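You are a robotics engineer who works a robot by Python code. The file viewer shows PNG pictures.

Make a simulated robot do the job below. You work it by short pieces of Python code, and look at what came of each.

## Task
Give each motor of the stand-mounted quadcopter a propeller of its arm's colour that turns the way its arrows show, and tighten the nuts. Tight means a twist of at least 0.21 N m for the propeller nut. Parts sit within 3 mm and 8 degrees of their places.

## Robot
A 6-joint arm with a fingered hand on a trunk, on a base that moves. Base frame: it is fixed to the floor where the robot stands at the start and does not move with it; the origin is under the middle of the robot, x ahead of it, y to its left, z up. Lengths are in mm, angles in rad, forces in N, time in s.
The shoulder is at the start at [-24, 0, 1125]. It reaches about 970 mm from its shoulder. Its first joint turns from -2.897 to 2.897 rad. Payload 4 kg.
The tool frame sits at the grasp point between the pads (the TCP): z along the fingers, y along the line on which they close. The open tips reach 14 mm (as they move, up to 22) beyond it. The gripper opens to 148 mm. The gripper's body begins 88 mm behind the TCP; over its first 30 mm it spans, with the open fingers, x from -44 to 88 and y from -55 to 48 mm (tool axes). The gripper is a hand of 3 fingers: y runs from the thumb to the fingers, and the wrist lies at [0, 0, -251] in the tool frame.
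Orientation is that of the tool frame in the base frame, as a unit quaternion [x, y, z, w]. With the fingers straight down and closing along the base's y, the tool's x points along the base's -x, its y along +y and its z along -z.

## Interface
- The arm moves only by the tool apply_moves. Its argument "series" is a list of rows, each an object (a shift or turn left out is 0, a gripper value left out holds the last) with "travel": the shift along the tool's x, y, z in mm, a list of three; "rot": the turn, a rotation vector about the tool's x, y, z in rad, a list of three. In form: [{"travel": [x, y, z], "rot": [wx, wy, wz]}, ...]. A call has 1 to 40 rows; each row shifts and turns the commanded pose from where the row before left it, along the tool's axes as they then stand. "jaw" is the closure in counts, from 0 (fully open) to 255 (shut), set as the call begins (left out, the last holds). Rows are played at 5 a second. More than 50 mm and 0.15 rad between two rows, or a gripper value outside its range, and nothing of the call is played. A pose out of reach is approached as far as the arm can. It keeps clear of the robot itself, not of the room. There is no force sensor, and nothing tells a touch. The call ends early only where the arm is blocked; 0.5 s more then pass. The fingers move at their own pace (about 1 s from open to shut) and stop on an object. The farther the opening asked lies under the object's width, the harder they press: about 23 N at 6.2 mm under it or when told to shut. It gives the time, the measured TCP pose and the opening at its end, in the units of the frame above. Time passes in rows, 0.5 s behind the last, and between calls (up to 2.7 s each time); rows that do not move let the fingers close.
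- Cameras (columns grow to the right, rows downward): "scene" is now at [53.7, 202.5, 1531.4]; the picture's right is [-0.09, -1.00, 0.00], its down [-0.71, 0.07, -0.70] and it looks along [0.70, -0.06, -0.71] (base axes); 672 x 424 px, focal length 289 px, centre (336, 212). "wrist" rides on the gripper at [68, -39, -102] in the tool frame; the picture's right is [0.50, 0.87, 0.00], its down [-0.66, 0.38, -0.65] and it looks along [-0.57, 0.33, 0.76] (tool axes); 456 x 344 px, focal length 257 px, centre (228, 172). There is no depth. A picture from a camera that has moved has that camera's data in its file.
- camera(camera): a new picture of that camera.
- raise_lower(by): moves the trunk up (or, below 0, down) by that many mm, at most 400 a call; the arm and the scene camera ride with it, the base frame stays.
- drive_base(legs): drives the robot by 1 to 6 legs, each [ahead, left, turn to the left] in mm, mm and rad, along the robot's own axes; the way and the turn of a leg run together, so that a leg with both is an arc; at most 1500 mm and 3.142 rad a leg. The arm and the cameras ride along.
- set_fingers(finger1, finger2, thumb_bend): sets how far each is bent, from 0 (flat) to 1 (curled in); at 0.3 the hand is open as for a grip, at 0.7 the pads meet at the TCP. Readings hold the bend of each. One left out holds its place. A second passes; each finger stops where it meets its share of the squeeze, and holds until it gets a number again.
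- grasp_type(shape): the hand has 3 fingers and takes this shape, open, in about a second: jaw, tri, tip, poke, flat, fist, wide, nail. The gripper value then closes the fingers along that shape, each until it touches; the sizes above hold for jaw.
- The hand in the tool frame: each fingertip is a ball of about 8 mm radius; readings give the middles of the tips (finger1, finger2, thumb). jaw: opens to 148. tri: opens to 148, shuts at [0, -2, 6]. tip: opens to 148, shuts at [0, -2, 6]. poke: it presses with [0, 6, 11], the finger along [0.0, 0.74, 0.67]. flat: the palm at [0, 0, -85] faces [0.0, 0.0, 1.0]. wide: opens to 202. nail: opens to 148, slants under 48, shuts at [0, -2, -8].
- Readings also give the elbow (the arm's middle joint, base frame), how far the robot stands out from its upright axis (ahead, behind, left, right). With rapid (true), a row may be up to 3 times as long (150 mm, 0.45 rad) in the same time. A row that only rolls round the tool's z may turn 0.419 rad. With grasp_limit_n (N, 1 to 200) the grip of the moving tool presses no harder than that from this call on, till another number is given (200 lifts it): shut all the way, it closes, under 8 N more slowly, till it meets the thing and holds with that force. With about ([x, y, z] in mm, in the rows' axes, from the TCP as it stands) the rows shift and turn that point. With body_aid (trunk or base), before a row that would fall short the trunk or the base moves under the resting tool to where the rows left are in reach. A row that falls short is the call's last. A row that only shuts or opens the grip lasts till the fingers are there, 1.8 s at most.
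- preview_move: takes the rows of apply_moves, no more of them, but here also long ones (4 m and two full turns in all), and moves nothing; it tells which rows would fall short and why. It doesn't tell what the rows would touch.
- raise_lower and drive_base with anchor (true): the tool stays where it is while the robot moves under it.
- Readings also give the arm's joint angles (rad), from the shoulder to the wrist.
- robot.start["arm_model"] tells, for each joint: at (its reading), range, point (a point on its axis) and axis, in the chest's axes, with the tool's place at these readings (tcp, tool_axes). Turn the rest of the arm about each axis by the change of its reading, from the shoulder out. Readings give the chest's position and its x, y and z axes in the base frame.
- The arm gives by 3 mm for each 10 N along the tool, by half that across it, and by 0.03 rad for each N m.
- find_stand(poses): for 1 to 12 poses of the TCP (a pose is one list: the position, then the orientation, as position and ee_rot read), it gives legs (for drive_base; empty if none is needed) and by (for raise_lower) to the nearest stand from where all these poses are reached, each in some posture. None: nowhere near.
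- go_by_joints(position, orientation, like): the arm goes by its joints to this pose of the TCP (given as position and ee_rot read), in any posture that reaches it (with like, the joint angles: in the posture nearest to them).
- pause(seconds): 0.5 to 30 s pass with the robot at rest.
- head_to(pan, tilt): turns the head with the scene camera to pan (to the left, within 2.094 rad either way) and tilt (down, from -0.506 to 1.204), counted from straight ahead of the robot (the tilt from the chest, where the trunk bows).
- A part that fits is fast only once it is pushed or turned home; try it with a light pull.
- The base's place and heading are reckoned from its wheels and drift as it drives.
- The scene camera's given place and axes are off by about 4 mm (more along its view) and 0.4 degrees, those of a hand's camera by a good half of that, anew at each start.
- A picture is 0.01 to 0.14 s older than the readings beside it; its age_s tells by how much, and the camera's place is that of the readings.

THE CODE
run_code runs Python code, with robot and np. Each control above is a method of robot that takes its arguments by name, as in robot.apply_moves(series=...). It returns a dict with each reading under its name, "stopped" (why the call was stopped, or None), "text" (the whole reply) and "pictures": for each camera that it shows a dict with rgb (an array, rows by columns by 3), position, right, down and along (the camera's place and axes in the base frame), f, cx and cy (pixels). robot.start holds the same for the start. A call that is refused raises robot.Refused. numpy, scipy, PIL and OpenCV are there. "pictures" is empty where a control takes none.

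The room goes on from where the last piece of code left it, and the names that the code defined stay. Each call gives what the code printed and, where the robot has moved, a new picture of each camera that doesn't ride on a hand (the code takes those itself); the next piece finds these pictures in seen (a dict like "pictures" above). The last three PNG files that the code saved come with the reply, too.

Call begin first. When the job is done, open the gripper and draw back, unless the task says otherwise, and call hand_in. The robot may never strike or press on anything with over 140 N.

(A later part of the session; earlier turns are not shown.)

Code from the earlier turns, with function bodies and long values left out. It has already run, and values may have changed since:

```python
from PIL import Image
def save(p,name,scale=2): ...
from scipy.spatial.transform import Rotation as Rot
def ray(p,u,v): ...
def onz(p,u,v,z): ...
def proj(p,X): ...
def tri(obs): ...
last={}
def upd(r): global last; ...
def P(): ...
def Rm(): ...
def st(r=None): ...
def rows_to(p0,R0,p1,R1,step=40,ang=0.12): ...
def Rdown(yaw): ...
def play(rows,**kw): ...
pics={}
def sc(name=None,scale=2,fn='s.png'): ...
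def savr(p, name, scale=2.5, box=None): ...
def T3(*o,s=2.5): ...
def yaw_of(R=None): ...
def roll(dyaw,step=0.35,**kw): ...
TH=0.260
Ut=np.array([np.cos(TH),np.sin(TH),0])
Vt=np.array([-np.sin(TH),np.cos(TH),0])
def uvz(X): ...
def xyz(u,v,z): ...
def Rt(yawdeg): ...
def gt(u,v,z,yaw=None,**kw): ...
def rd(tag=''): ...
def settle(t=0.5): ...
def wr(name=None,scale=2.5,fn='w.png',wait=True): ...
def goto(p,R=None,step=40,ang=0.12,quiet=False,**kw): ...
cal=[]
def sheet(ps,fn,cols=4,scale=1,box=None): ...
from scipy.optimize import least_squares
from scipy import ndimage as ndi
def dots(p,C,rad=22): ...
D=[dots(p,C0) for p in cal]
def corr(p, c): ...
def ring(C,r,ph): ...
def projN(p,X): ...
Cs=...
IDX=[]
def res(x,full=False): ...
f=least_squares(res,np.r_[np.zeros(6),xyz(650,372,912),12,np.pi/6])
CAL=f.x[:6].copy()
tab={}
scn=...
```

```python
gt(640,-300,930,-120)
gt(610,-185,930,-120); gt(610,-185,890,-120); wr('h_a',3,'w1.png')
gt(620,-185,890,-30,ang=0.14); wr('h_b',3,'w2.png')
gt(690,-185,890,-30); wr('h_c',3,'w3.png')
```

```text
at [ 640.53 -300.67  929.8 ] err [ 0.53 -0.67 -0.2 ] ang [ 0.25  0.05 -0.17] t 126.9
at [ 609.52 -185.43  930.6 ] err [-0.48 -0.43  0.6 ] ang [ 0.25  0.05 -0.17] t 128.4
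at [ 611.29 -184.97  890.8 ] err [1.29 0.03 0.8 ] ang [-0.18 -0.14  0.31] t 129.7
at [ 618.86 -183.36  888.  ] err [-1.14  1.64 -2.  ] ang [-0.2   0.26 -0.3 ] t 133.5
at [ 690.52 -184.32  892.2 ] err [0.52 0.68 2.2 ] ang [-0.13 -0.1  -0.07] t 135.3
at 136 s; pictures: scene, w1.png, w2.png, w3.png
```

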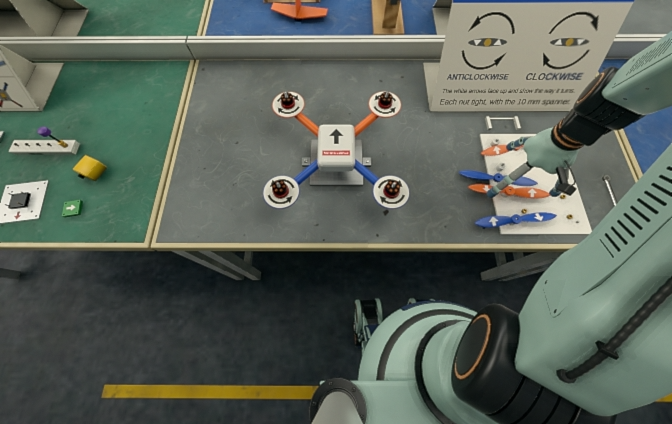

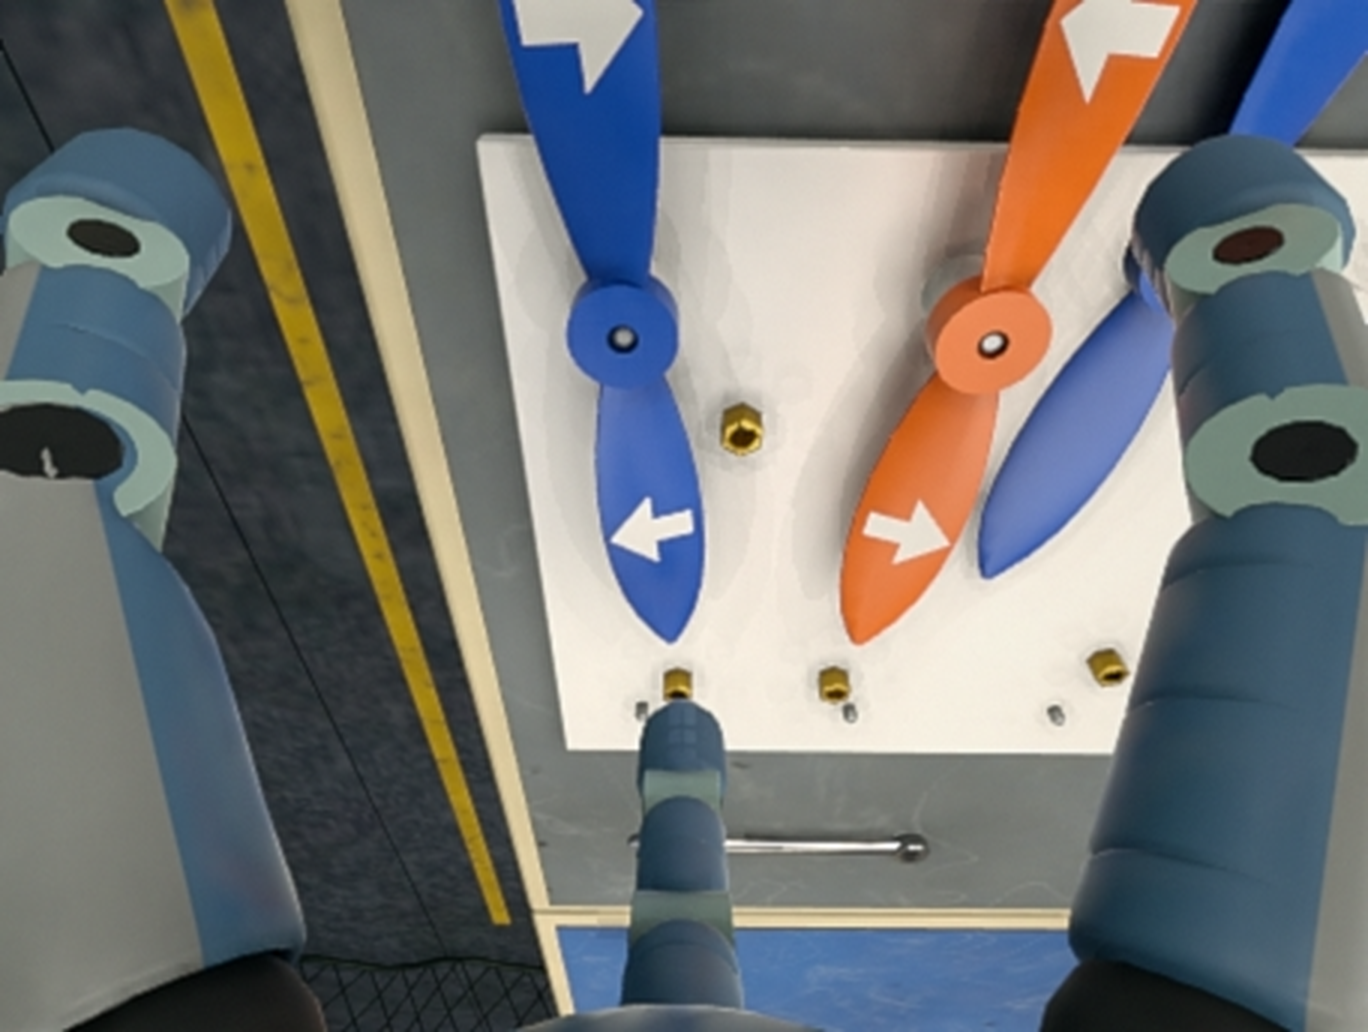

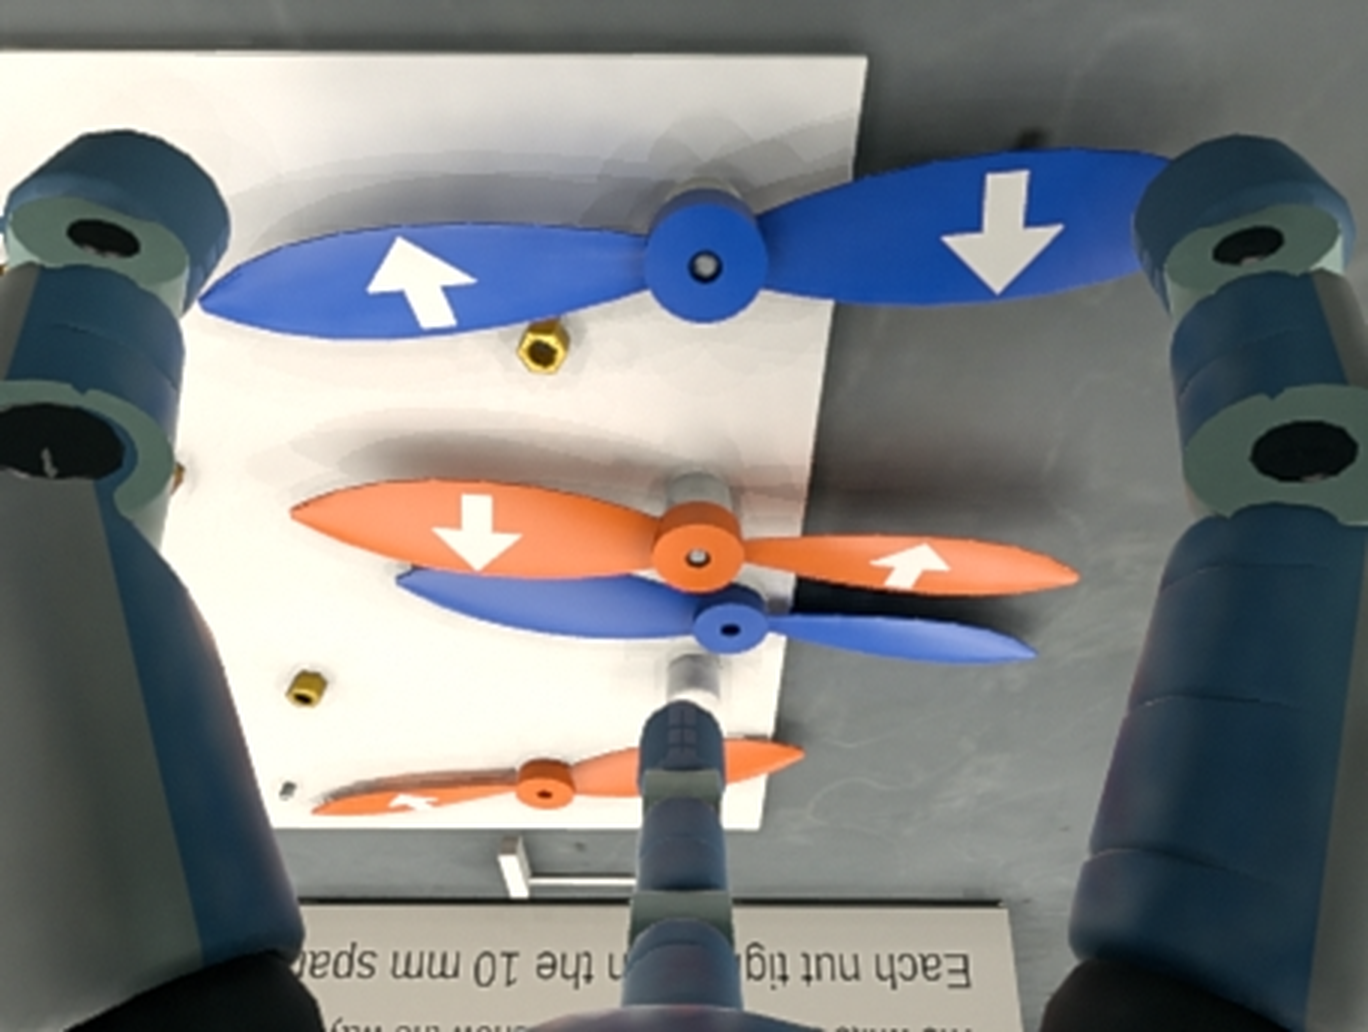

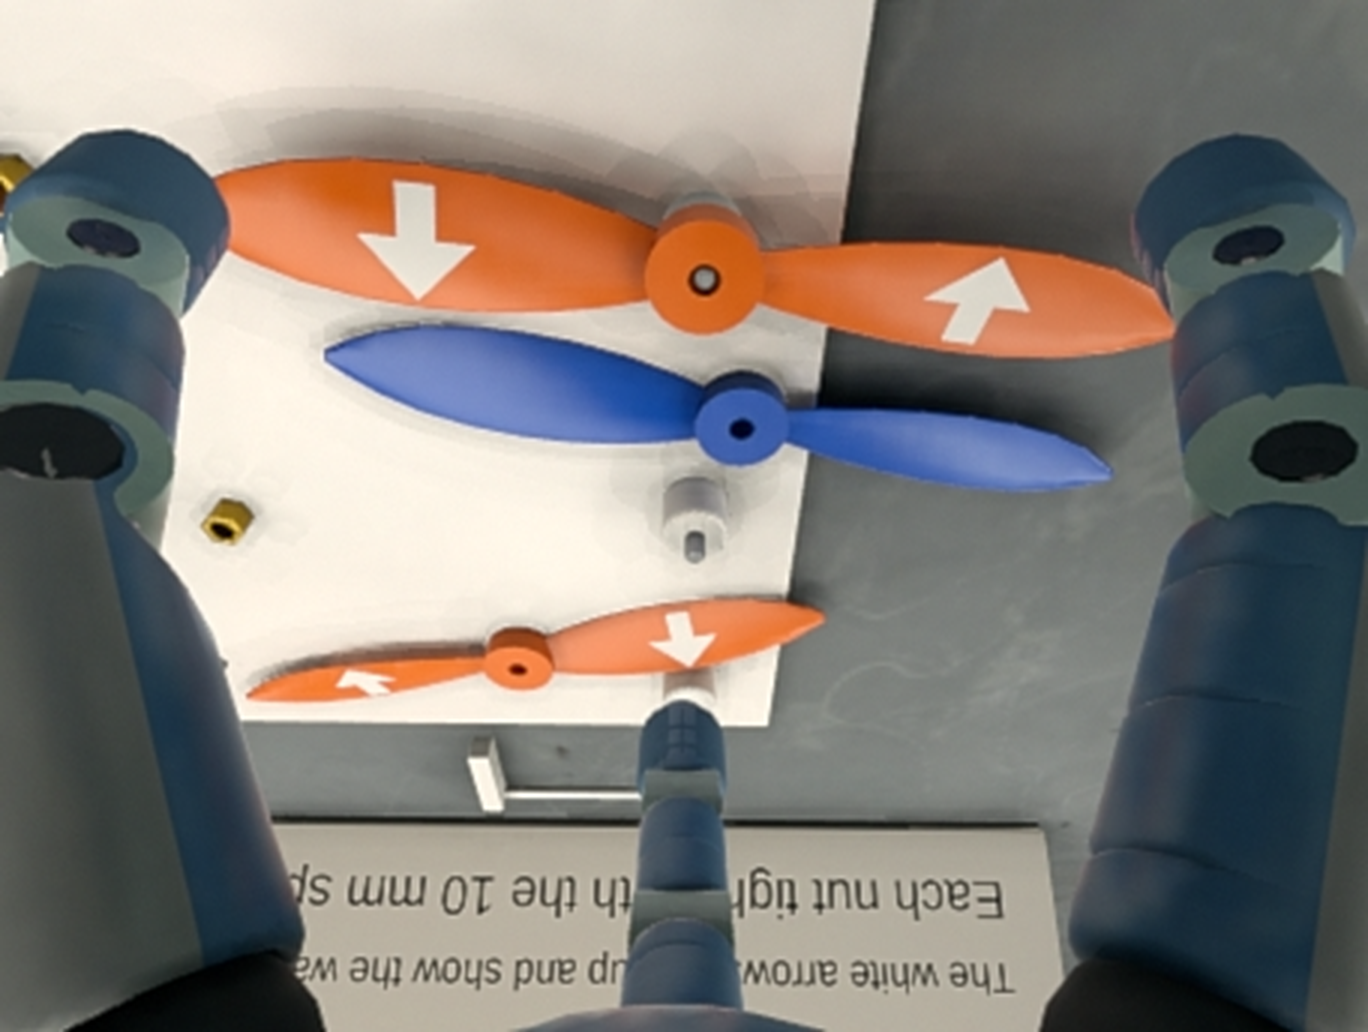

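```python
def K(n): return corr(pics[n] if isinstance(n,str) else n,CAL)
def TT(*o,s=3):
    X,e=tri([(K(p),u/s,v/s) for p,u,v in o]); return uvz(X),e
print('blue1 hub',TT(('h_a',623,338),('h_b',706,266)))
print('or1 hub',TT(('h_a',993,343),('h_b',698,557),('h_c',704,279)))
print('blue2 hub',TT(('h_b',731,629),('h_c',742,429)))
print('or2 hub',TT(('h_b',545,794),('h_c',518,669),('n_a',926,738)))
print('blue1 tipR',TT(('h_a',671,642),('h_b',200,301),('n_a',946,181),('n_b',499,58)))
print('or1 tipR',TT(('h_a',858,643),('h_b',291,514),('n_a',892,422),('n_b',811,65)))
print('or1 tipL',TT(('h_b',1079,577),('h_c',1178,327)))
print('blue2 tipR',TT(('h_a',988,578),('h_b',396,579),('h_c',324,355),('n_a',895,503)))
print('blue2 tipL',TT(('h_b',1036,654),('h_c',1112,474)))
print('or2 tipR',TT(('h_b',312,811),('h_c',246,695)))
print('or2 tipL',TT(('h_b',805,753),('h_c',825,620)))
print('board NL',TT(('h_a',478,141),('h_b',867,57)))
print('board NR',TT(('h_a',566,749),('n_b',411,419)))
print('n1',TT(('n_a',712,166),('n_b',548,268),('h_a',678,697)))
print('n2',TT(('n_a',712,394),('n_b',785,266),('h_a',835,696)))
print('n3',TT(('n_a',737,632),('h_b',303,696),('h_c',223,529),('h_a',1111,676)))
print('n4',TT(('h_a',742,437),('h_b',542,354)))
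print('ring',TT(('n_a',266,536),('n_b',903,626),('h_a',912,852)))
print('peg3',TT(('h_c',695,555),('h_c',695,555.1)))
p=K('h_b')
for z in(846,849,852): print(z,np.linalg.norm(onz(p,644/3,266/3,z)-onz(p,767/3,266/3,z)),np.linalg.norm(onz(p,690/3,266/3,z)-onz(p,722/3,266/3,z)))
```

```text
blue1 hub (array([ 597.13, -180.9 ,  851.37]), array([0.09, 0.09]))
or1 hub (array([ 671.62, -181.75,  851.5 ]), array([0.52, 0.61, 0.81]))
blue2 hub (array([ 715.56, -171.68,  837.06]), array([0.48, 0.48]))
or2 hub (array([ 811.57, -240.33,  836.01]), array([0.31, 0.43, 0.66]))
blue1 tipR (array([ 606.43, -280.04,  847.84]), array([0.64, 1.77, 0.94, 1.58]))
or1 tipR (array([ 661.34, -280.95,  847.77]), array([1.07, 1.37, 0.79, 1.6 ]))
or1 tipL (array([682.77, -83.26, 848.24]), array([0.37, 0.37]))
blue2 tipR (array([ 699.51, -270.39,  831.66]), array([0.67, 0.43, 1.14, 1.08]))
blue2 tipL (array([730.8 , -75.14, 834.95]), array([0.63, 0.63]))
or2 tipR (array([ 829.47, -337.37,  832.81]), array([0.31, 0.31]))
or2 tipL (array([ 793.32, -141.44,  830.02]), array([0.56, 0.56]))
board NL (array([ 567.77, -150.63,  825.93]), array([0.02, 0.02]))
board NR (array([ 564.75, -369.69,  826.53]), array([0.89, 0.89]))
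n1 (array([ 608.44, -323.63,  835.01]), array([0.35, 1.35, 1.09]))
n2 (array([ 661.89, -322.7 ,  835.52]), array([0.29, 1.24, 1.14]))
n3 (array([ 751.16, -313.54,  834.91]), array([1.11, 0.52, 0.5 , 0.59]))
n4 (array([ 624.15, -217.38,  834.47]), array([0.32, 0.32]))
ring (array([ 716.52, -457.37,  825.51]), array([1.23, 1.14, 1.02]))
peg3 (array([ 608.12, -184.38,  994.07]), array([0., 0.]))
846 23.868238318423597 6.209601372575558
849 23.37571758058532 6.081466341874848
852 22.883196842747065 5.9533313111741695
at 136 s; pictures: none, as the robot has not moved
```

```python
gt(690,-185,1020,-30)
gt(648,374,1020,-30)
def Rtl(yaw,rx,ry): return Rt(yaw)@Rot.from_rotvec(np.radians([rx,ry,0])).as_matrix()
cal2=[]
Cm=xyz(647.4,373.9,932)
for yaw,rx,ry in [(-30,-15,-26),(-30,26,-15),(-30,15,26),(-30,-26,15),(-100,-26,15),(-100,-15,-26),(-100,26,-15),(30,-15,-26),(30,15,26),(30,26,-15)]:
    R=Rtl(yaw,rx,ry)
    # aim: motor top 60 mm beyond the TCP, half along tool z and half along the view
    d=R@(np.array([0,0,1.])*35+np.array([-0.57,0.33,0.76])*35)
    p=Cm-d
    tips=[p+R@np.array(t) for t in [(71,41,14),(-71,41,14),(0,-82,14)]]
    low=min(t[2] for t in tips)
    if low<962: p=p+np.array([0,0,962-low])
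    goto(p,R,ang=0.14); cal2.append(wr(fn=None,wait=False))
gt(648,374,1020,-30,ang=0.14)
sheet(cal2,'c.png',4,0.8)
```

```text
at [ 688.41 -186.03 1018.7 ] err [-1.59 -1.03 -1.3 ] ang [-0.13 -0.1   0.17] t 137.4
at [ 646.77  373.17 1021.7 ] err [-1.23 -0.83  1.7 ] ang [ 0.33 -0.16 -0.07] t 141.6
at [ 628.67  372.81 1012.3 ] err [32.05 -1.07 17.66] ang [-4.76 18.74  0.39] t 142.9
at [ 623.72  404.76 1010.  ] err [-0.64  0.07  0.36] ang [-0.3   0.15  0.04] t 144.8
at [ 658.73  372.99 1015.6 ] err [ 0.47 -0.87  0.46] ang [ 0.39 -0.12 -0.21] t 147.0
at [ 624.45  343.72 1010.2 ] err [0.11 0.66 0.55] ang [-0.18 -0.07 -0.01] t 149.0
at [ 617.2   366.65 1009.6 ] err [  6.67 -18.37  -0.05] ang [ 0.07  0.34 32.48] t 151.1
at [ 618.51  373.13 1008.3 ] err [-11.5  -48.47  13.66] ang [37.93  4.35 35.19] t 152.3
at [ 619.87  371.22 1008.1 ] err [-48.59 -34.86  -1.54] ang [ 41.45 -38.15  26.99] t 153.2
at [621.35 331.3  994.2 ] err [-0.67  1.38 -0.44] ang [ 0.31  0.15 -0.15] t 156.8
at [622.35 331.55 994.8 ] err [-30.51 -51.73 -20.34] ang [ 57.25 -15.34  -0.12] t 157.8
at [620.19 332.75 995.5 ] err [ 10.98 -36.6  -14.14] ang [34.56 20.38  7.55] t 158.8
at [ 649.17  374.39 1019.1 ] err [ 1.17  0.39 -0.9 ] ang [-0.37 -0.18  0.04] t 161.6
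at 162 s; pictures: scene, c.png
```

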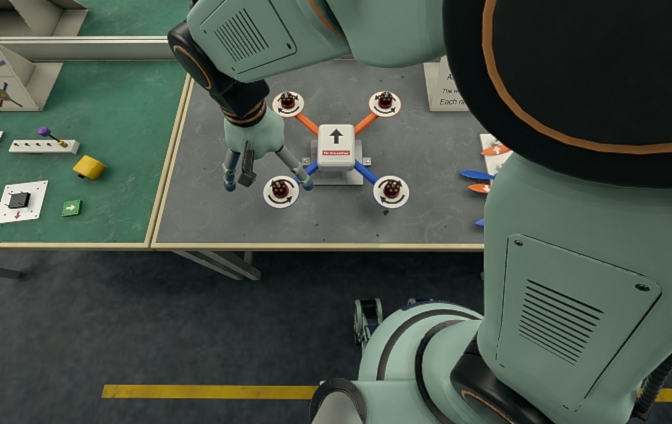

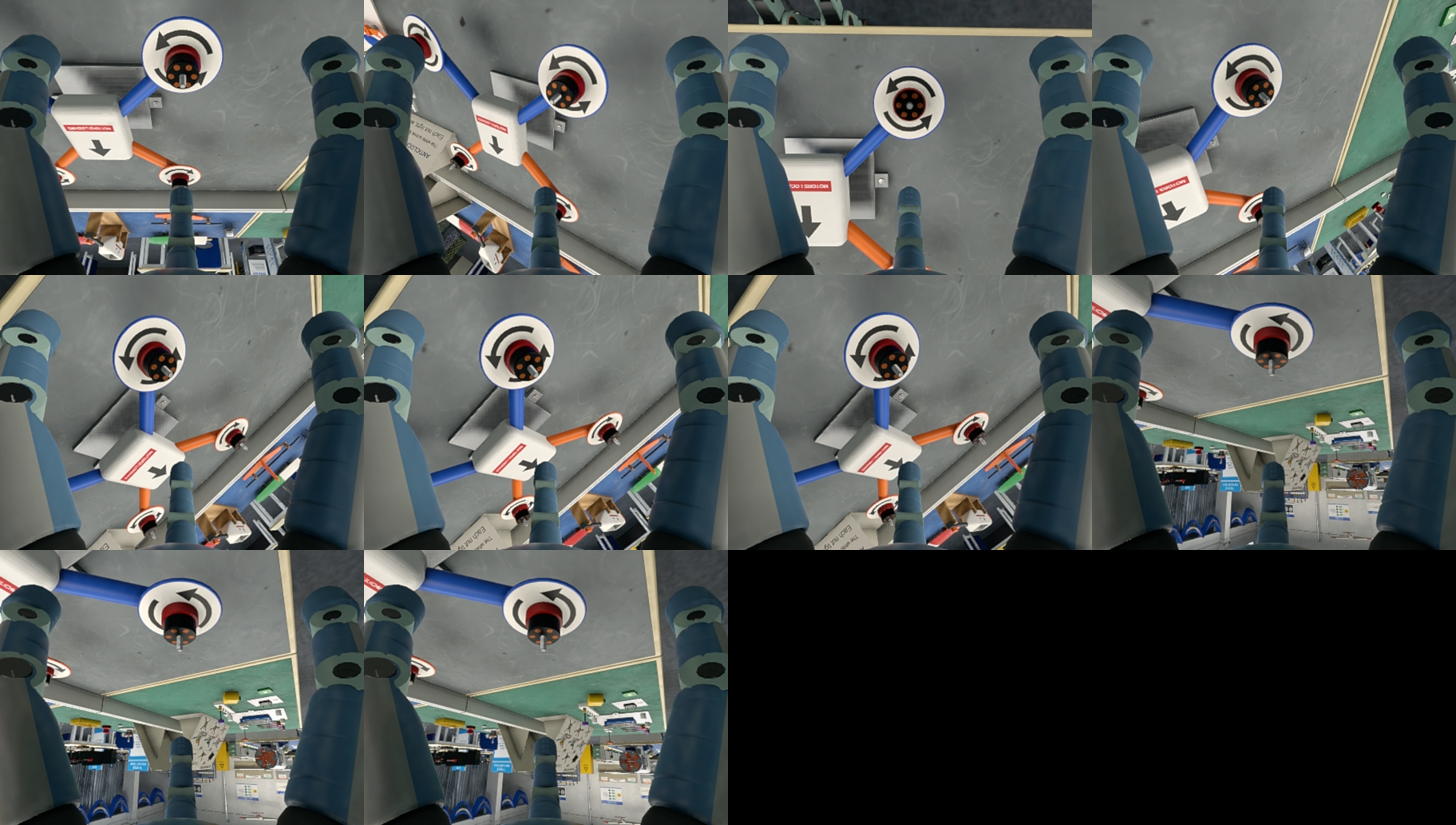

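```python
def samp(img,uv):
    return np.stack([ndi.map_coordinates(img[...,c].astype(float),[uv[...,1]-0.5,uv[...,0]-0.5],order=1,mode='nearest') for c in range(3)],-1)
def circ(C,r,a): return C+np.multiply.outer(r,np.cos(a))[...,None]*Ut+np.multiply.outer(r,np.sin(a))[...,None]*Vt
def disc_edge(p,C,r0,w=5,n=72):
    a=np.arange(n)*2*np.pi/n; rs=np.arange(r0-w,r0+w,0.1)
    uv=projN(p,circ(C,rs,a)); col=samp(p['rgb'],uv); g=col[...,1]
    gs=ndi.gaussian_filter1d(g,2,axis=0,mode='nearest'); dg=-np.gradient(gs,axis=0)
    out=[]
    for j in range(n):
        i=np.argmax(dg[:,j])
        if i<12 or i>len(rs)-12: continue
        inner=col[max(0,i-16):i-8,j].mean(0)
        if inner.min()<150 or inner.max()-inner.min()>40: continue
        if gs[max(0,i-12),j]-gs[min(len(rs)-1,i+12),j]<45: continue
        ww=np.clip(dg[i-10:i+11,j]-0.3*dg[i,j],0,None); r=(rs[i-10:i+11]*ww).sum()/ww.sum()
        q=projN(p,circ(C,np.array([r]),a[j:j+1]))[0,0]
        if 2<q[0]<454 and 2<q[1]<342: out.append(q)
    return np.array(out)
def onzN(p,uv,z):
    d=p['along']+np.outer((uv[:,0]-p['cx'])/p['f'],p['right'])+np.outer((uv[:,1]-p['cy'])/p['f'],p['down'])
    return p['position']+d*((z-p['position'][2])/d[:,2])[:,None]
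p=K(cal[0])
for z in (896,900,904):
    e=disc_edge(p,xyz(647.4,373.9,z),36,8); X=onzN(p,e,z)
    f=least_squares(lambda x:np.hypot(X[:,0]-x[0],X[:,1]-x[1])-x[2],[*X.mean(0)[:2],35],loss='soft_l1',f_scale=0.2); print(z,len(e),uvz([*f.x[:2],z]),f.x[2],np.std(f.fun))
p=K(cal[6])
for z in (896,900,904):
    e=disc_edge(p,xyz(647.4,373.9,z),36,8); X=onzN(p,e,z)
    f=least_squares(lambda x:np.hypot(X[:,0]-x[0],X[:,1]-x[1])-x[2],[*X.mean(0)[:2],35],loss='soft_l1',f_scale=0.2); print(z,len(e),uvz([*f.x[:2],z]),f.x[2],np.std(f.fun))
sheet([cal2[7],cal2[8],cal[6]],'c.png',3,5,box=(168,30,288,150))
```

```text
896 43 [645.18 374.57 896.  ] 38.127087447601276 2.928105341926494
900 48 [649.2  373.45 900.  ] 41.8844273058815 1.5452348266939673
904 72 [647.31 373.5  904.  ] 40.79943890322426 0.09298623571192735
896 47 [646.43 372.56 896.  ] 39.33556284311333 4.09469767189343
900 44 [645.16 371.39 900.  ] 41.752238363398256 1.583116631824181
904 70 [647.25 372.71 904.  ] 40.65726560694819 0.9352254504144804
at 162 s; pictures: c.png
```

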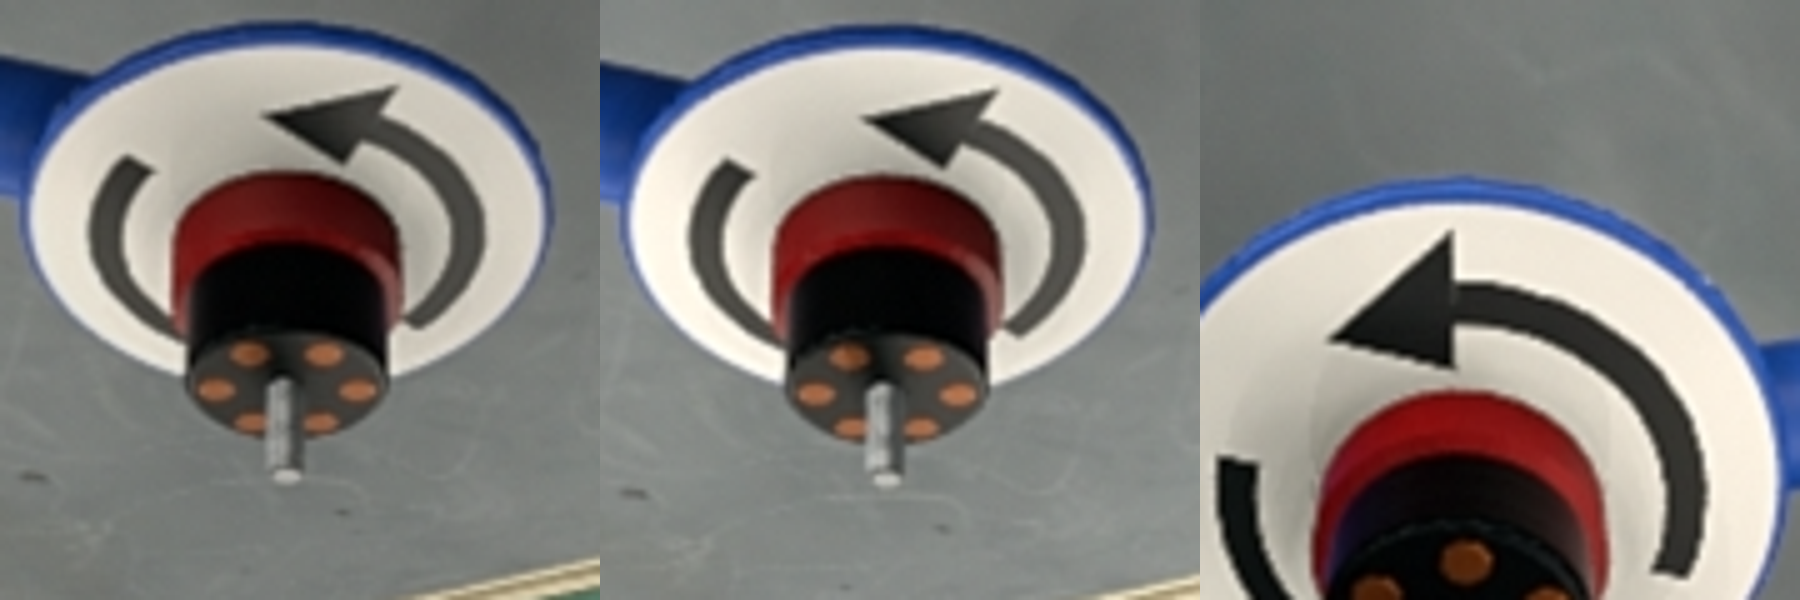

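```python
allv=cal+cal2
OBS=[]
for p in allv:
    q=K(p); C=xyz(647.4,373.6,931.8)
    e=disc_edge(q,xyz(647.4,373.6,904),40.8,3.5)
    d=dots(q,C,18); ix=[];dd=[]
    for x,y,_ in d:
        w=(uvz(onz(q,x,y,931.8))-uvz(C))[:2]
        if abs(np.hypot(*w)-11)<2.5:
            ix.append(int(np.round((np.arctan2(w[1],w[0])-np.pi/6)/(np.pi/3)))%6); dd.append([x,y])
    OBS.append((e,np.array(dd).reshape(-1,2),ix))
print([(len(o[0]),len(o[1])) for o in OBS])
def shift(p,t,rv):
    q=dict(p); R=Rot.from_rotvec(rv).as_matrix()
    q['position']=p['tcp']+t+R@(p['position']-p['tcp'])
    for k in('right','down','along'): q[k]=R@p[k]
    return q
def vres(q,o,C,rd,ph,zd,Rd):
    e,d,ix=o
    X=onzN(q,e,C[2]-zd); r1=(np.hypot(X[:,0]-C[0],X[:,1]-C[1])-Rd)/0.15
    r2=(projN(q,ring(C,rd,ph)[ix])-d).ravel()/0.25 if len(ix) else np.zeros(0)
    return np.r_[r1*0.6,r2]
def res2(x):
    c=x[:7];C=x[7:10];out=[c[:3]/2.5,c[3:6]/0.005,c[6:7]/0.002]
    for i,(p,o) in enumerate(zip(allv,OBS)):
        n=x[14+6*i:20+6*i]
        out+= [vres(shift(corr(p,c),n[:3],n[3:]),o,C,*x[10:14]),n[:3]/0.6,n[3:]/0.003]
    return np.concatenate(out)
x0=np.r_[CAL,0,xyz(647.4,373.6,931.8),11,np.pi/6,27.8,40.8,np.zeros(6*len(allv))]
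f=least_squares(res2,x0,loss='soft_l1',f_scale=2.5,x_scale='jac')
x=f.x; cov=np.linalg.inv(f.jac.T@f.jac); sd=np.sqrt(np.diag(cov))
print('cam',x[:3],sd[:3],np.degrees(x[3:6]),np.degrees(sd[3:6]),x[6]); print('C',uvz(x[7:10]),sd[7:10],x[10],np.degrees(x[11]),x[12],x[13])
N=x[14:].reshape(-1,6); print(np.c_[N[:,:3],np.degrees(N[:,3:])]); print(np.std(f.fun))
```

```text
[(72, 6), (72, 6), (68, 5), (72, 6), (72, 5), (72, 5), (69, 5), (68, 5), (53, 6), (67, 5), (72, 5), (72, 6), (72, 5), (72, 5), (72, 5), (72, 5), (72, 6), (72, 5), (72, 5), (60, 3), (53, 5), (60, 4)]
cam [-0.33 -0.82 -1.75] [0.29 0.41 0.78] [-0.04  0.15 -0.02] [0.06 0.09 0.09] 0.0003973649686036927
C [647.4  373.54 929.79] [0.17 0.18 0.49] 11.033385034406924 29.394773156871874 26.031325710708018 40.681059775869905
[[ 0.21  0.07  0.84  0.08 -0.13  0.02]
 [ 0.35 -0.35 -0.68  0.19 -0.37 -0.02]
 [-0.29 -0.65 -1.24  0.21 -0.18  0.03]
 [-1.03  0.07 -0.06  0.   -0.07 -0.02]
 [ 1.25  0.28  0.44  0.01 -0.05  0.04]
 [-0.53  0.01  0.11  0.03  0.02 -0.03]
 [-0.35  0.83  1.66  0.13 -0.31 -0.01]
 [-0.84  0.75  0.37  0.14 -0.33 -0.02]
 [ 1.05  0.17  0.57  0.11 -0.13 -0.03]
 [ 0.32 -0.3  -0.6   0.1   0.15  0.  ]
 [ 0.42  0.77 -0.55  0.08 -0.14  0.01]
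 [ 0.16 -1.44  0.12  0.07 -0.19  0.02]
 [ 0.09  0.09  0.62  0.07 -0.    0.03]
 [ 1.01  0.04 -0.86 -0.05  0.14  0.02]
 [-0.71 -0.16  0.45  0.02 -0.17  0.01]
 [ 0.35  0.88 -0.79 -0.03 -0.04  0.  ]
 [-0.33 -0.49  0.01  0.02  0.02 -0.  ]
 [-0.26  0.32 -0.38 -0.   -0.03  0.01]
 [ 0.26 -1.46  0.77  0.12  0.01 -0.04]
 [-1.1  -0.2   0.61 -0.02 -0.01  0.04]
 [-0.36 -0.27 -1.23 -0.06  0.   -0.03]
 [ 0.39  0.57 -0.19 -0.08  0.01 -0.05]]
0.47833556244100495
at 162 s; pictures: none, as the robot has not moved
```

```python
CAL=x[:6].copy(); GEO=dict(rd=x[10],ph=x[11],zd=x[12],Rd=x[13])
MOT={'BL':np.array([647.4,373.5,929.8])}
def find_motor(p,guess,useDots=True):
    q=K(p); C=xyz(*guess)
    for w in (7,3):
        e=disc_edge(q,C-np.array([0,0,GEO['zd']]),GEO['Rd'],w)
        ix=[];dd=[]
        if w==3 and useDots:
            for a,b,_ in dots(q,C,18):
                ww=(uvz(onz(q,a,b,C[2]))-uvz(C))[:2]
                if abs(np.hypot(*ww)-11)<1.5:
                    ix.append(int(np.round((np.arctan2(ww[1],ww[0])-np.pi/6)/(np.pi/3)))%6); dd.append([a,b])
        o=(e,np.array(dd).reshape(-1,2),ix)
        f=least_squares(lambda c:np.r_[vres(q,o,c,GEO['rd'],GEO['ph'],GEO['zd'],GEO['Rd']),(c[2]-guess[2])/3],C,loss='cauchy',f_scale=2 if w==3 else 8); C=f.x
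    return uvz(C),len(e),len(ix),np.median(np.abs(f.fun))
for k,g in [('BR',(646,121,930)),('OR',(894,117,930)),('OL',(898,370,930)),('BL',(647,373,930))]:
    r=find_motor(k+'1',g); print(k,r)
    if k!='BL': MOT[k]=r[0]
def play(rows,**kw):
    r=None
    for i in range(0,len(rows),40):
        r=upd(robot.apply_moves(series=rows[i:i+40],**kw))
        extra=[l for l in r['text'].split('\n') if l.split(':')[0] not in ('time_s','position','ee_rot','opening','shape','bend','fingertips','joint angles','elbow','trunk travel left (down, up)','robot x, y, heading','stands out','chest position','chest axes','head pan, tilt')]
        if extra: print('NOTE',extra)
        if r['stopped']: print('STOPPED',r['stopped']); break
    return r
gt(597,-181,1020,-84.6,ang=0.14)
upd(robot.grasp_type(shape='tip')); play([{}]*3,jaw=100)
gt(597,-181,880,-84.6); wr('g1',3)
```

```text
BR (array([644.27, 123.64, 929.74]), 72, 6, np.float64(0.20760816347245736))
OR (array([894.2 , 121.02, 931.67]), 71, 6, np.float64(0.2041151847883924))
OL (array([897.06, 371.76, 930.61]), 72, 6, np.float64(0.27221186619181026))
BL (array([646.41, 372.83, 931.69]), 72, 6, np.float64(0.17754802538240713))
NOTE ["joints allow a turn about the tool's z of: [3.84, -2.094]"]
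at [ 595.73 -181.24 1018.6 ] err [-1.27 -0.24 -1.4 ] ang [ 0.16  0.03 -0.03] t 165.3
NOTE ["joints allow a turn about the tool's z of: [3.84, -2.094]"]
NOTE ["joints allow a turn about the tool's z of: [3.84, -2.094]"]
at [ 597.27 -182.07  878.7 ] err [ 0.27 -1.07 -1.3 ] ang [-0.41  0.01  0.07] t 170.1
at 171 s; pictures: scene, w.png
```

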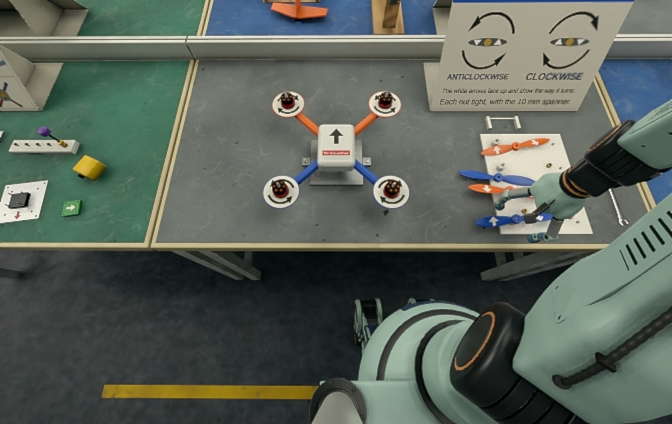

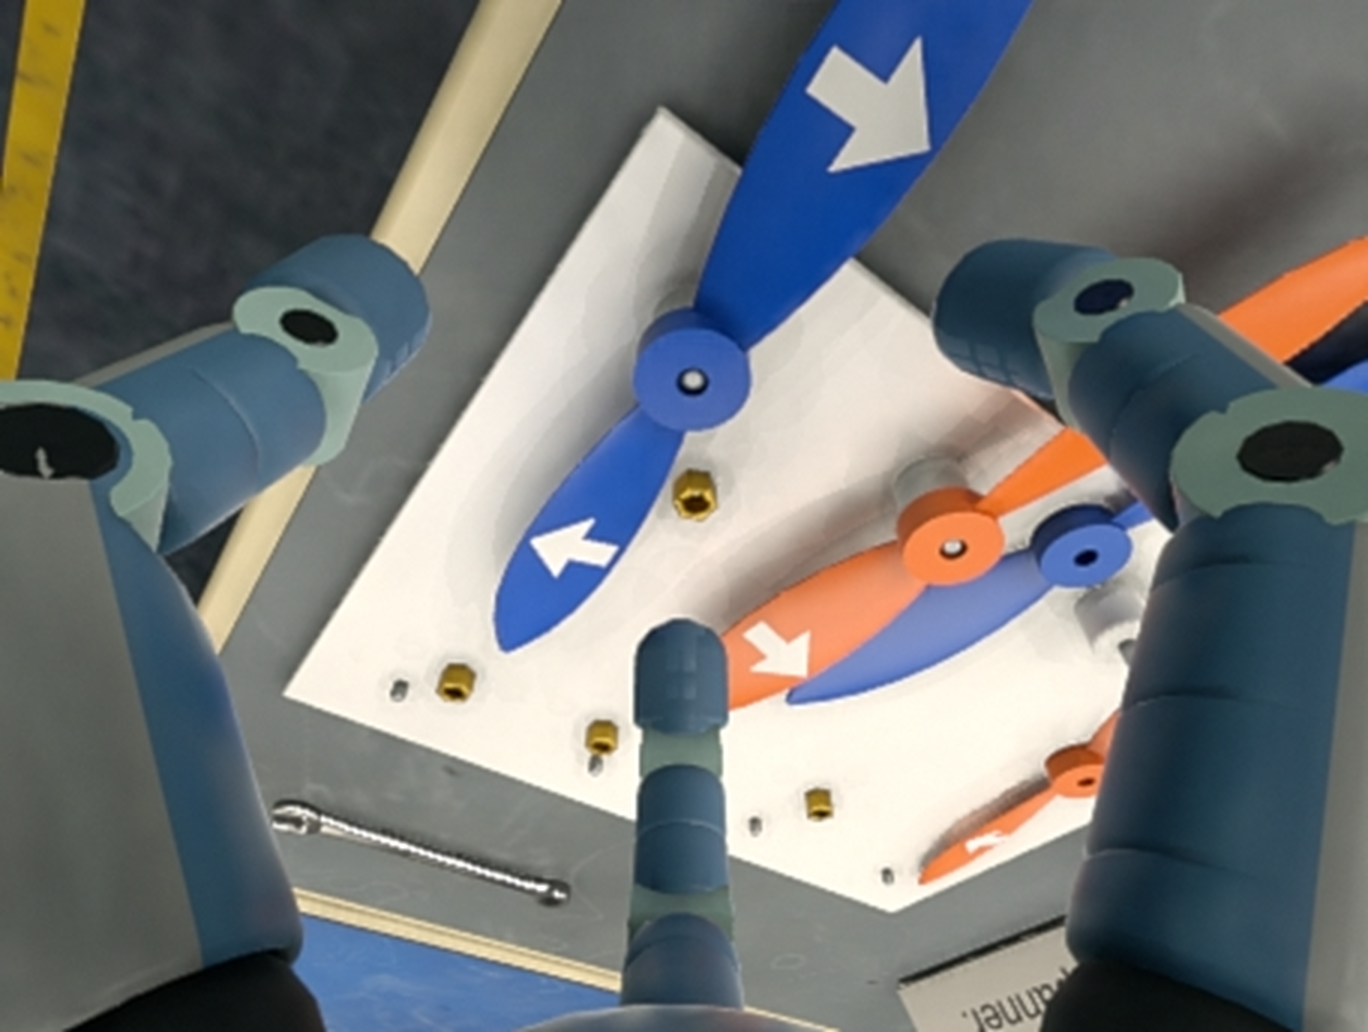

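```python
from PIL import ImageDraw
def circ3(C,r,n=(0,0,1),a=None):
    n=np.array(n,float); n/=np.linalg.norm(n); e1=Ut-(Ut@n)*n; e1/=np.linalg.norm(e1); e2=np.cross(n,e1)
    a=np.linspace(0,2*np.pi,61) if a is None else a
    return C+r*(np.cos(a)[:,None]*e1+np.sin(a)[:,None]*e2)
def zoom(p,c,half=45,scale=8,curves=(),pts=(),fn=None,gamma=1.0):
    x0,y0=int(c[0]-half),int(c[1]-half)
    rgb=(255*(p['rgb']/255.)**gamma).astype(np.uint8)
    im=Image.fromarray(rgb).crop((x0,y0,x0+2*half,y0+2*half)).resize((2*half*scale,)*2,Image.BICUBIC)
    d=ImageDraw.Draw(im)
    for cv in curves: d.line([tuple((q-[x0,y0])*scale) for q in cv],fill=(0,255,0),width=1)
    for q in pts:
        a=(np.array(q)-[x0,y0])*scale; d.ellipse([a[0]-1.5,a[1]-1.5,a[0]+1.5,a[1]+1.5],fill=(255,0,255))
    d.text((3,3),f'{x0},{y0} x{scale}',fill=(255,255,0))
    if fn: im.save(fn)
    return im
def row(ims,fn,cols=None):
    cols=cols or len(ims); w=max(i.width for i in ims); h=max(i.height for i in ims)
    S=Image.new('RGB',(w*cols,h*((len(ims)+cols-1)//cols)))
    for i,im in enumerate(ims): S.paste(im,((i%cols)*w,(i//cols)*h))
    S.save(fn)
def edges_along(p,uv,nrm,w=2.5,thr=4):
    s=np.arange(-w-1,w+1.01,0.1); pts=uv[None]+s[:,None,None]*nrm[None]
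    col=ndi.gaussian_filter1d(np.sqrt(samp(p['rgb'],pts))*16,3,axis=0,mode='nearest')
    lum=col@np.array([0.3,0.59,0.11])
    g=np.sqrt(np.gradient(lum,axis=0)**2+0.1*(np.gradient(col,axis=0)**2).sum(-1))*10
    out=[];ok=[]
    for j in range(len(uv)):
        gg=g[:,j]*np.exp(-0.5*(s/(w*0.8))**2)
        i=10+np.argmax(gg[10:-10]); 
        while 0<i<len(s)-1 and max(g[i-1,j],g[i+1,j])>g[i,j]: i+=1 if g[i+1,j]>g[i-1,j] else -1
        if i<9 or i>len(s)-10 or g[i,j]<thr: out.append(uv[j]); ok.append(False); continue
        ww=np.clip(g[i-8:i+9,j]-0.5*g[i,j],0,None); out.append(uv[j]+nrm[j]*(s[i-8:i+9]*ww).sum()/ww.sum()); ok.append(True)
    return np.array(out),np.array(ok)
def circ_edges(q,C,r,n=(0,0,1),w=2.5,N=60,thr=4):
    a=np.arange(N)*2*np.pi/N
    uv=projN(q,circ3(C,r,n,a)); t=projN(q,circ3(C,r,n,a+0.01))-uv; t/=np.linalg.norm(t,axis=1)[:,None]
    e,ok=edges_along(q,uv,np.c_[t[:,1],-t[:,0]],w,thr); return e[ok]
def plane_rad(q,e,C,n):
    n=np.array(n,float); n/=np.linalg.norm(n)
    d=q['along']+np.outer((e[:,0]-q['cx'])/q['f'],q['right'])+np.outer((e[:,1]-q['cy'])/q['f'],q['down'])
    X=q['position']+d*(((C-q['position'])@n)/(d@n))[:,None]
    return np.linalg.norm(X-C,axis=1)
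def fit_circ_z(p,g,r,ws=(4,2.5,1.5)):
    q=K(p); C=xyz(*g)
    for w in ws:
        e=circ_edges(q,C,r,w=w)
        f=least_squares(lambda x:plane_rad(q,e,np.r_[x[:2],C[2]],(0,0,1))-x[2],[*C[:2],r],loss='cauchy',f_scale=0.15*w/1.5)
        C=np.r_[f.x[:2],C[2]]; r=f.x[2]
    return uvz(C),r,e,np.median(np.abs(f.fun))
ims=[]
for n,uv in [('g1',(693,380)),('h_a',(623,338)),('h_b',(706,266)),('h_a',(993,343)),('h_c',(704,279)),('h_b',(698,557))]:
    q=K(n); g=uvz(onz(q,uv[0]/3,uv[1]/3,850))
    C,r,e,m=fit_circ_z(n,g,11.5); Cb,rb,eb,mb=fit_circ_z(n,C,3.3,ws=(1.2,1.0))
    print(n,C,r,m,Cb,rb,mb)
    ims.append(zoom(q,projN(q,xyz(*C)),32,8,pts=np.r_[e,eb],gamma=0.7))
row(ims,'c.png',3)
```

```text
g1 [ 597.61 -180.88  850.  ] 11.569028672521418 0.09354248459700898 [ 597.61 -180.64  850.  ] 3.130351915403687 0.03614247054239739
h_a [ 596.95 -180.98  850.  ] 11.387022182926748 0.08132349822251328 [ 597.04 -180.9   850.  ] 3.1646515028127635 0.06182943795120788
h_b [ 597.03 -181.24  850.  ] 11.448988225496375 0.07488871977453293 [ 597.09 -181.24  850.  ] 3.1542175111990116 0.03267210718563529
h_a [ 672.23 -181.85  850.  ] 11.523374830357806 0.07106528268947976 [ 672.23 -181.69  850.  ] 3.1289781478731378 0.07438270150668203
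h_c [ 670.9  -181.45  850.  ] 11.489381007822892 0.06992931622554188 [ 670.92 -181.37  850.  ] 3.105248051777978 0.04080685147669594
h_b [ 672.83 -182.07  850.  ] 11.76437646464276 0.1521405902201023 [ 672.41 -182.03  850.  ] 3.1565034837454835 0.07082182193659481
at 171 s; pictures: c.png
```

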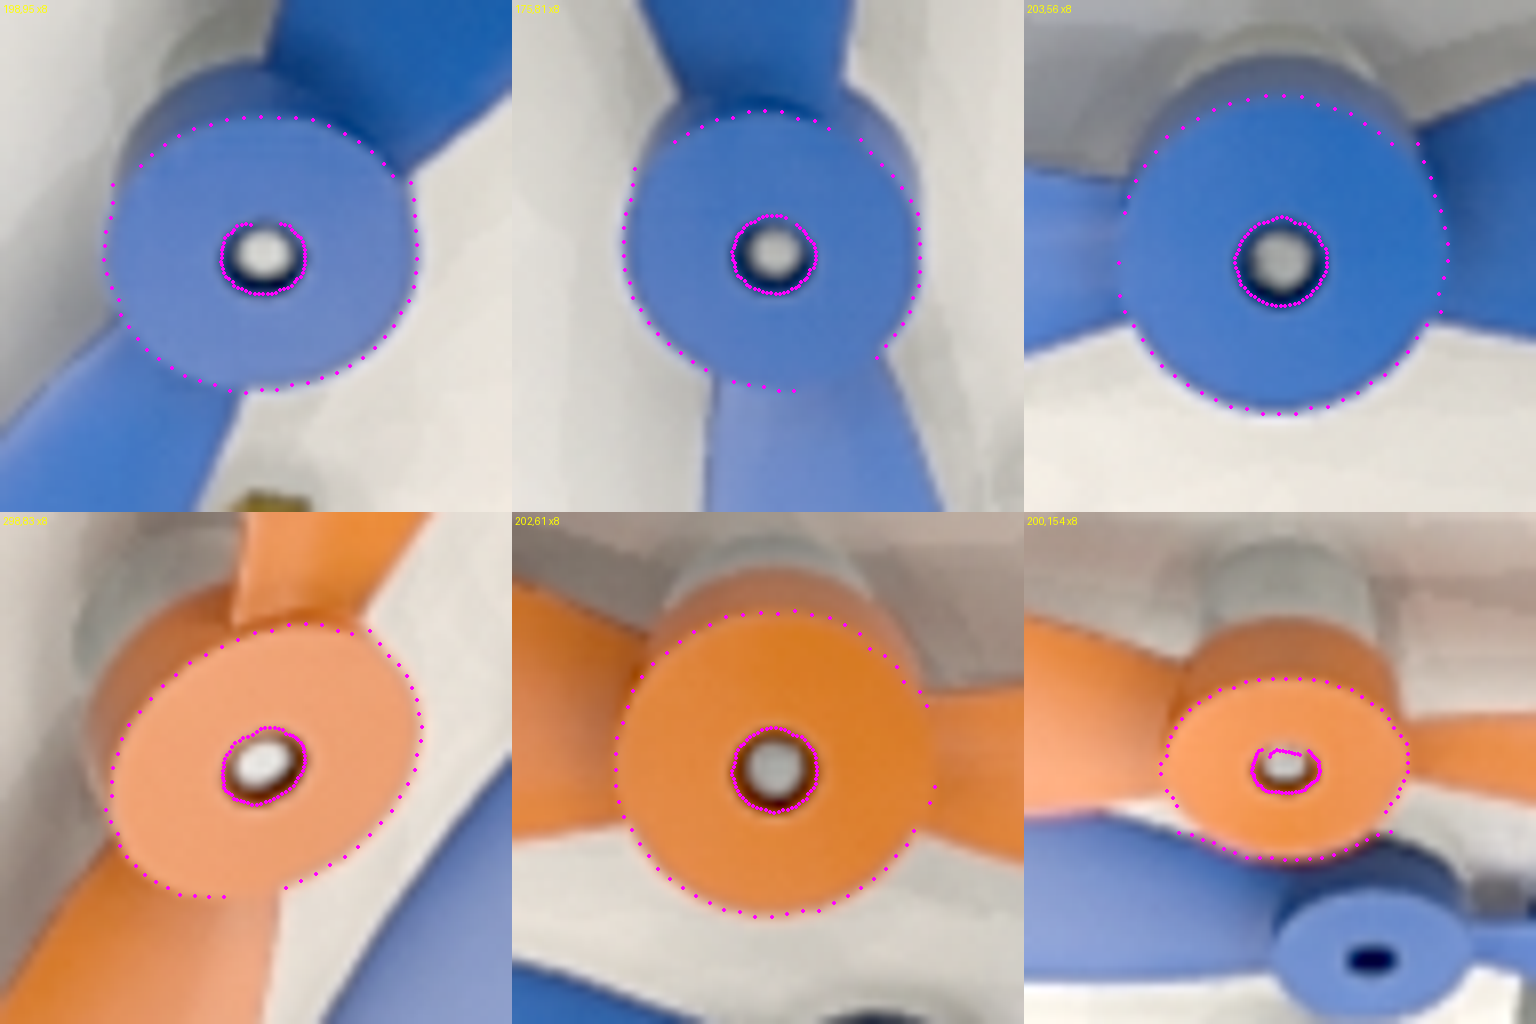

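```python
def rel(du,dv,dz,step=10,dyaw=0,wait=True,**kw):
    d=xyz(du,dv,dz); n=max(1,int(np.ceil(max(np.linalg.norm(d)/step,abs(dyaw)/6))))
    R=Rm(); R1=Rot.from_euler('z',dyaw,degrees=True).as_matrix()@R
    rv=Rot.from_matrix(R.T@R1).as_rotvec(); rows=[]
    for i in range(n):
        rows.append({'travel':[float(a) for a in R.T@d/n],'rot':[float(a) for a in rv/n]}); R=R@Rot.from_rotvec(rv/n).as_matrix()
    r=play(rows,**kw)
    if wait: settle()
    return r
def show(tag=''):
    R=Rm(); zt=R[:,2]
    print(tag,'TCP',uvz(P()),'yaw %.1f'%np.degrees(yaw_of()-TH),'tilt uv',np.degrees([zt@Ut,zt@Vt]),'open',last['opening'],'tips',last['fingertips'],'t',last['time_s'])
_play=play
def play(rows,**kw):
    r=None
    for i in range(0,len(rows),40):
        r=upd(robot.apply_moves(series=rows[i:i+40],**kw))
        extra=[l for l in r['text'].split('\n') if l.split(':')[0] not in ('time_s','position','ee_rot','opening','shape','bend','fingertips','joint angles','elbow','trunk travel left (down, up)','robot x, y, heading','stands out','chest position','chest axes','head pan, tilt',"joints allow a turn about the tool's z of")]
        if extra: print('NOTE',extra)
        if r['stopped']: print('STOPPED',r['stopped']); break
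    return r
rel(0.3,1.3,-26.7); show(); p0=wr('g2',fn=None,wait=False)
play([{}]*6,jaw=255,grasp_limit_n=6); settle(1); show(); p1=wr('g3',3)
```

```text
TCP [ 599.26 -180.42  852.3 ] yaw -84.5 tilt uv [-0.11 -0.4 ] open 90.9 tips [[44.9, 25.9, 6.4], [-45.9, 26.0, 6.6], [0.4, -53.1, 6.6]] t 172.1
 TCP [ 600.55 -181.39  853.8 ] yaw -84.4 tilt uv [-0.03 -0.32] open 13.7 tips [[12.9, 9.0, 6.5], [-10.2, 9.1, 8.1], [0.3, -19.5, 6.3]] t 176.8
at 177 s; pictures: scene, w.png
```

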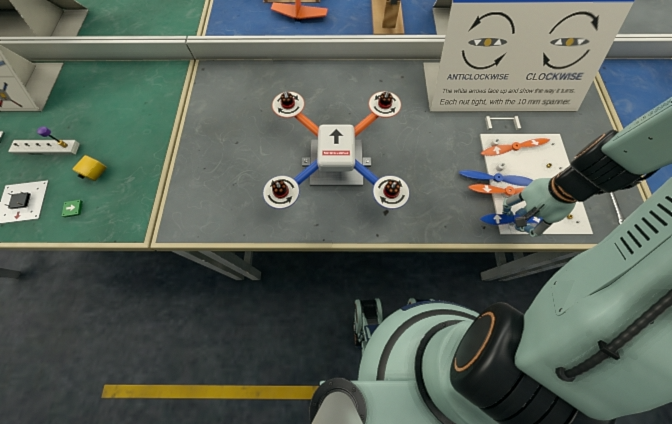

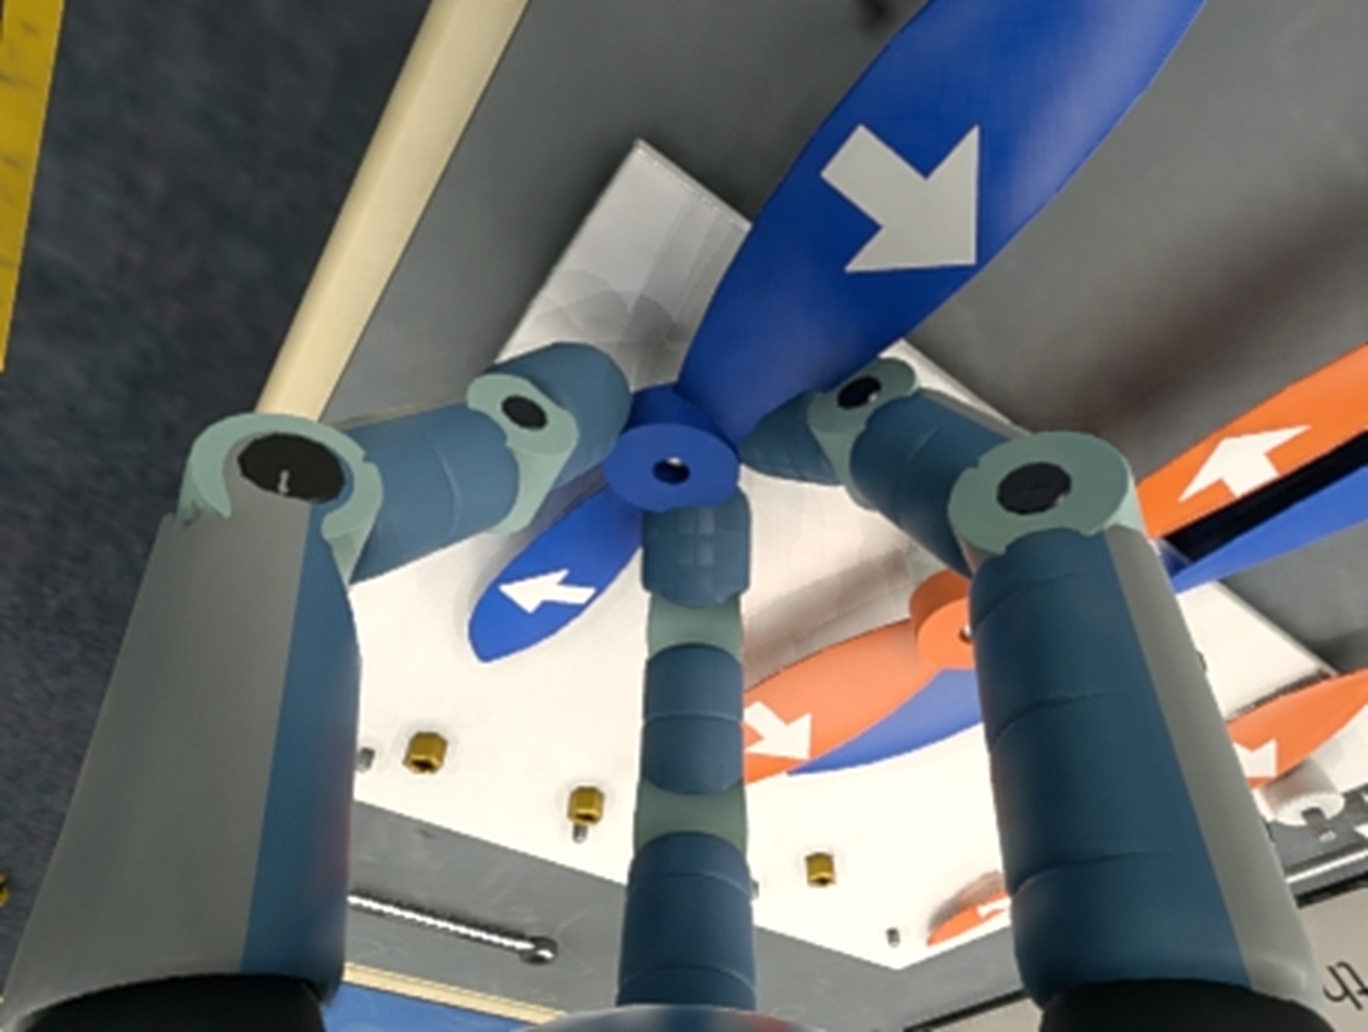

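```python
def fit_hub(p,g,r=11.5,tilt=True,ws=(4,2.5,1.5),n0=(0,0,1),zprior=None):
    q=K(p); C=xyz(*g); t=np.array(n0[:2],float)/n0[2]
    for w in ws:
        n=np.r_[t,1]
        e=circ_edges(q,C,r,n,w=w); eb=circ_edges(q,C,3.15,n,w=min(w,1.5),N=24)
        def rs(x):
            n=np.r_[x[3:5],1]
            pr=[(x[2]-zprior[0])/zprior[1]*0.15] if zprior else []
            return np.r_[plane_rad(q,e,x[:3],n)-r,0.7*(plane_rad(q,eb,x[:3],n)-3.15),x[3:5]*(0.5 if tilt else 100),pr]
        f=least_squares(rs,np.r_[C,t],loss='cauchy',f_scale=0.12*w/1.5); C=f.x[:3]; t=f.x[3:]
    n=np.r_[t,1]; n/=np.linalg.norm(n)
    return dict(C=C,n=n,uvz=uvz(C),tool=q['R'].T@(C-q['tcp']),tilt=np.degrees([n@Ut,n@Vt]),med=np.median(np.abs(f.fun)),e=np.r_[e,eb],q=q)
def hubz(h,half=40,scale=8):
    q=h['q']; return zoom(q,projN(q,h['C']),half,scale,curves=[projN(q,circ3(h['C'],11.5,h['n'])),projN(q,circ3(h['C']-10*h['n'],11.5,h['n']))],pts=h['e'],gamma=0.7)
def ph(h,tag=''): print(tag,'hub',h['uvz'],'tool',h['tool'],'tilt',h['tilt'],'med %.3f'%h['med'],len(h['e']))
h0=fit_hub('g2',(597.3,-180.9,850)); ph(h0)
h1=fit_hub('g3',uvz(onz(K('g3'),671/3,470/3,851))); ph(h1)
row([hubz(h0,50),hubz(h1,50)],'c.png'); save(pics['g2'],'w.png',2.5)
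```

```text
hub [ 597.18 -180.66  850.41] tool [-0.03 -2.09  1.9 ] tilt [0.59 0.84] med 0.090 82
 hub [ 596.76 -182.21  853.81] tool [-0.45 -3.85 -0.01] tilt [  3.1  -11.45] med 0.123 77
at 177 s; pictures: c.png, w.png
```

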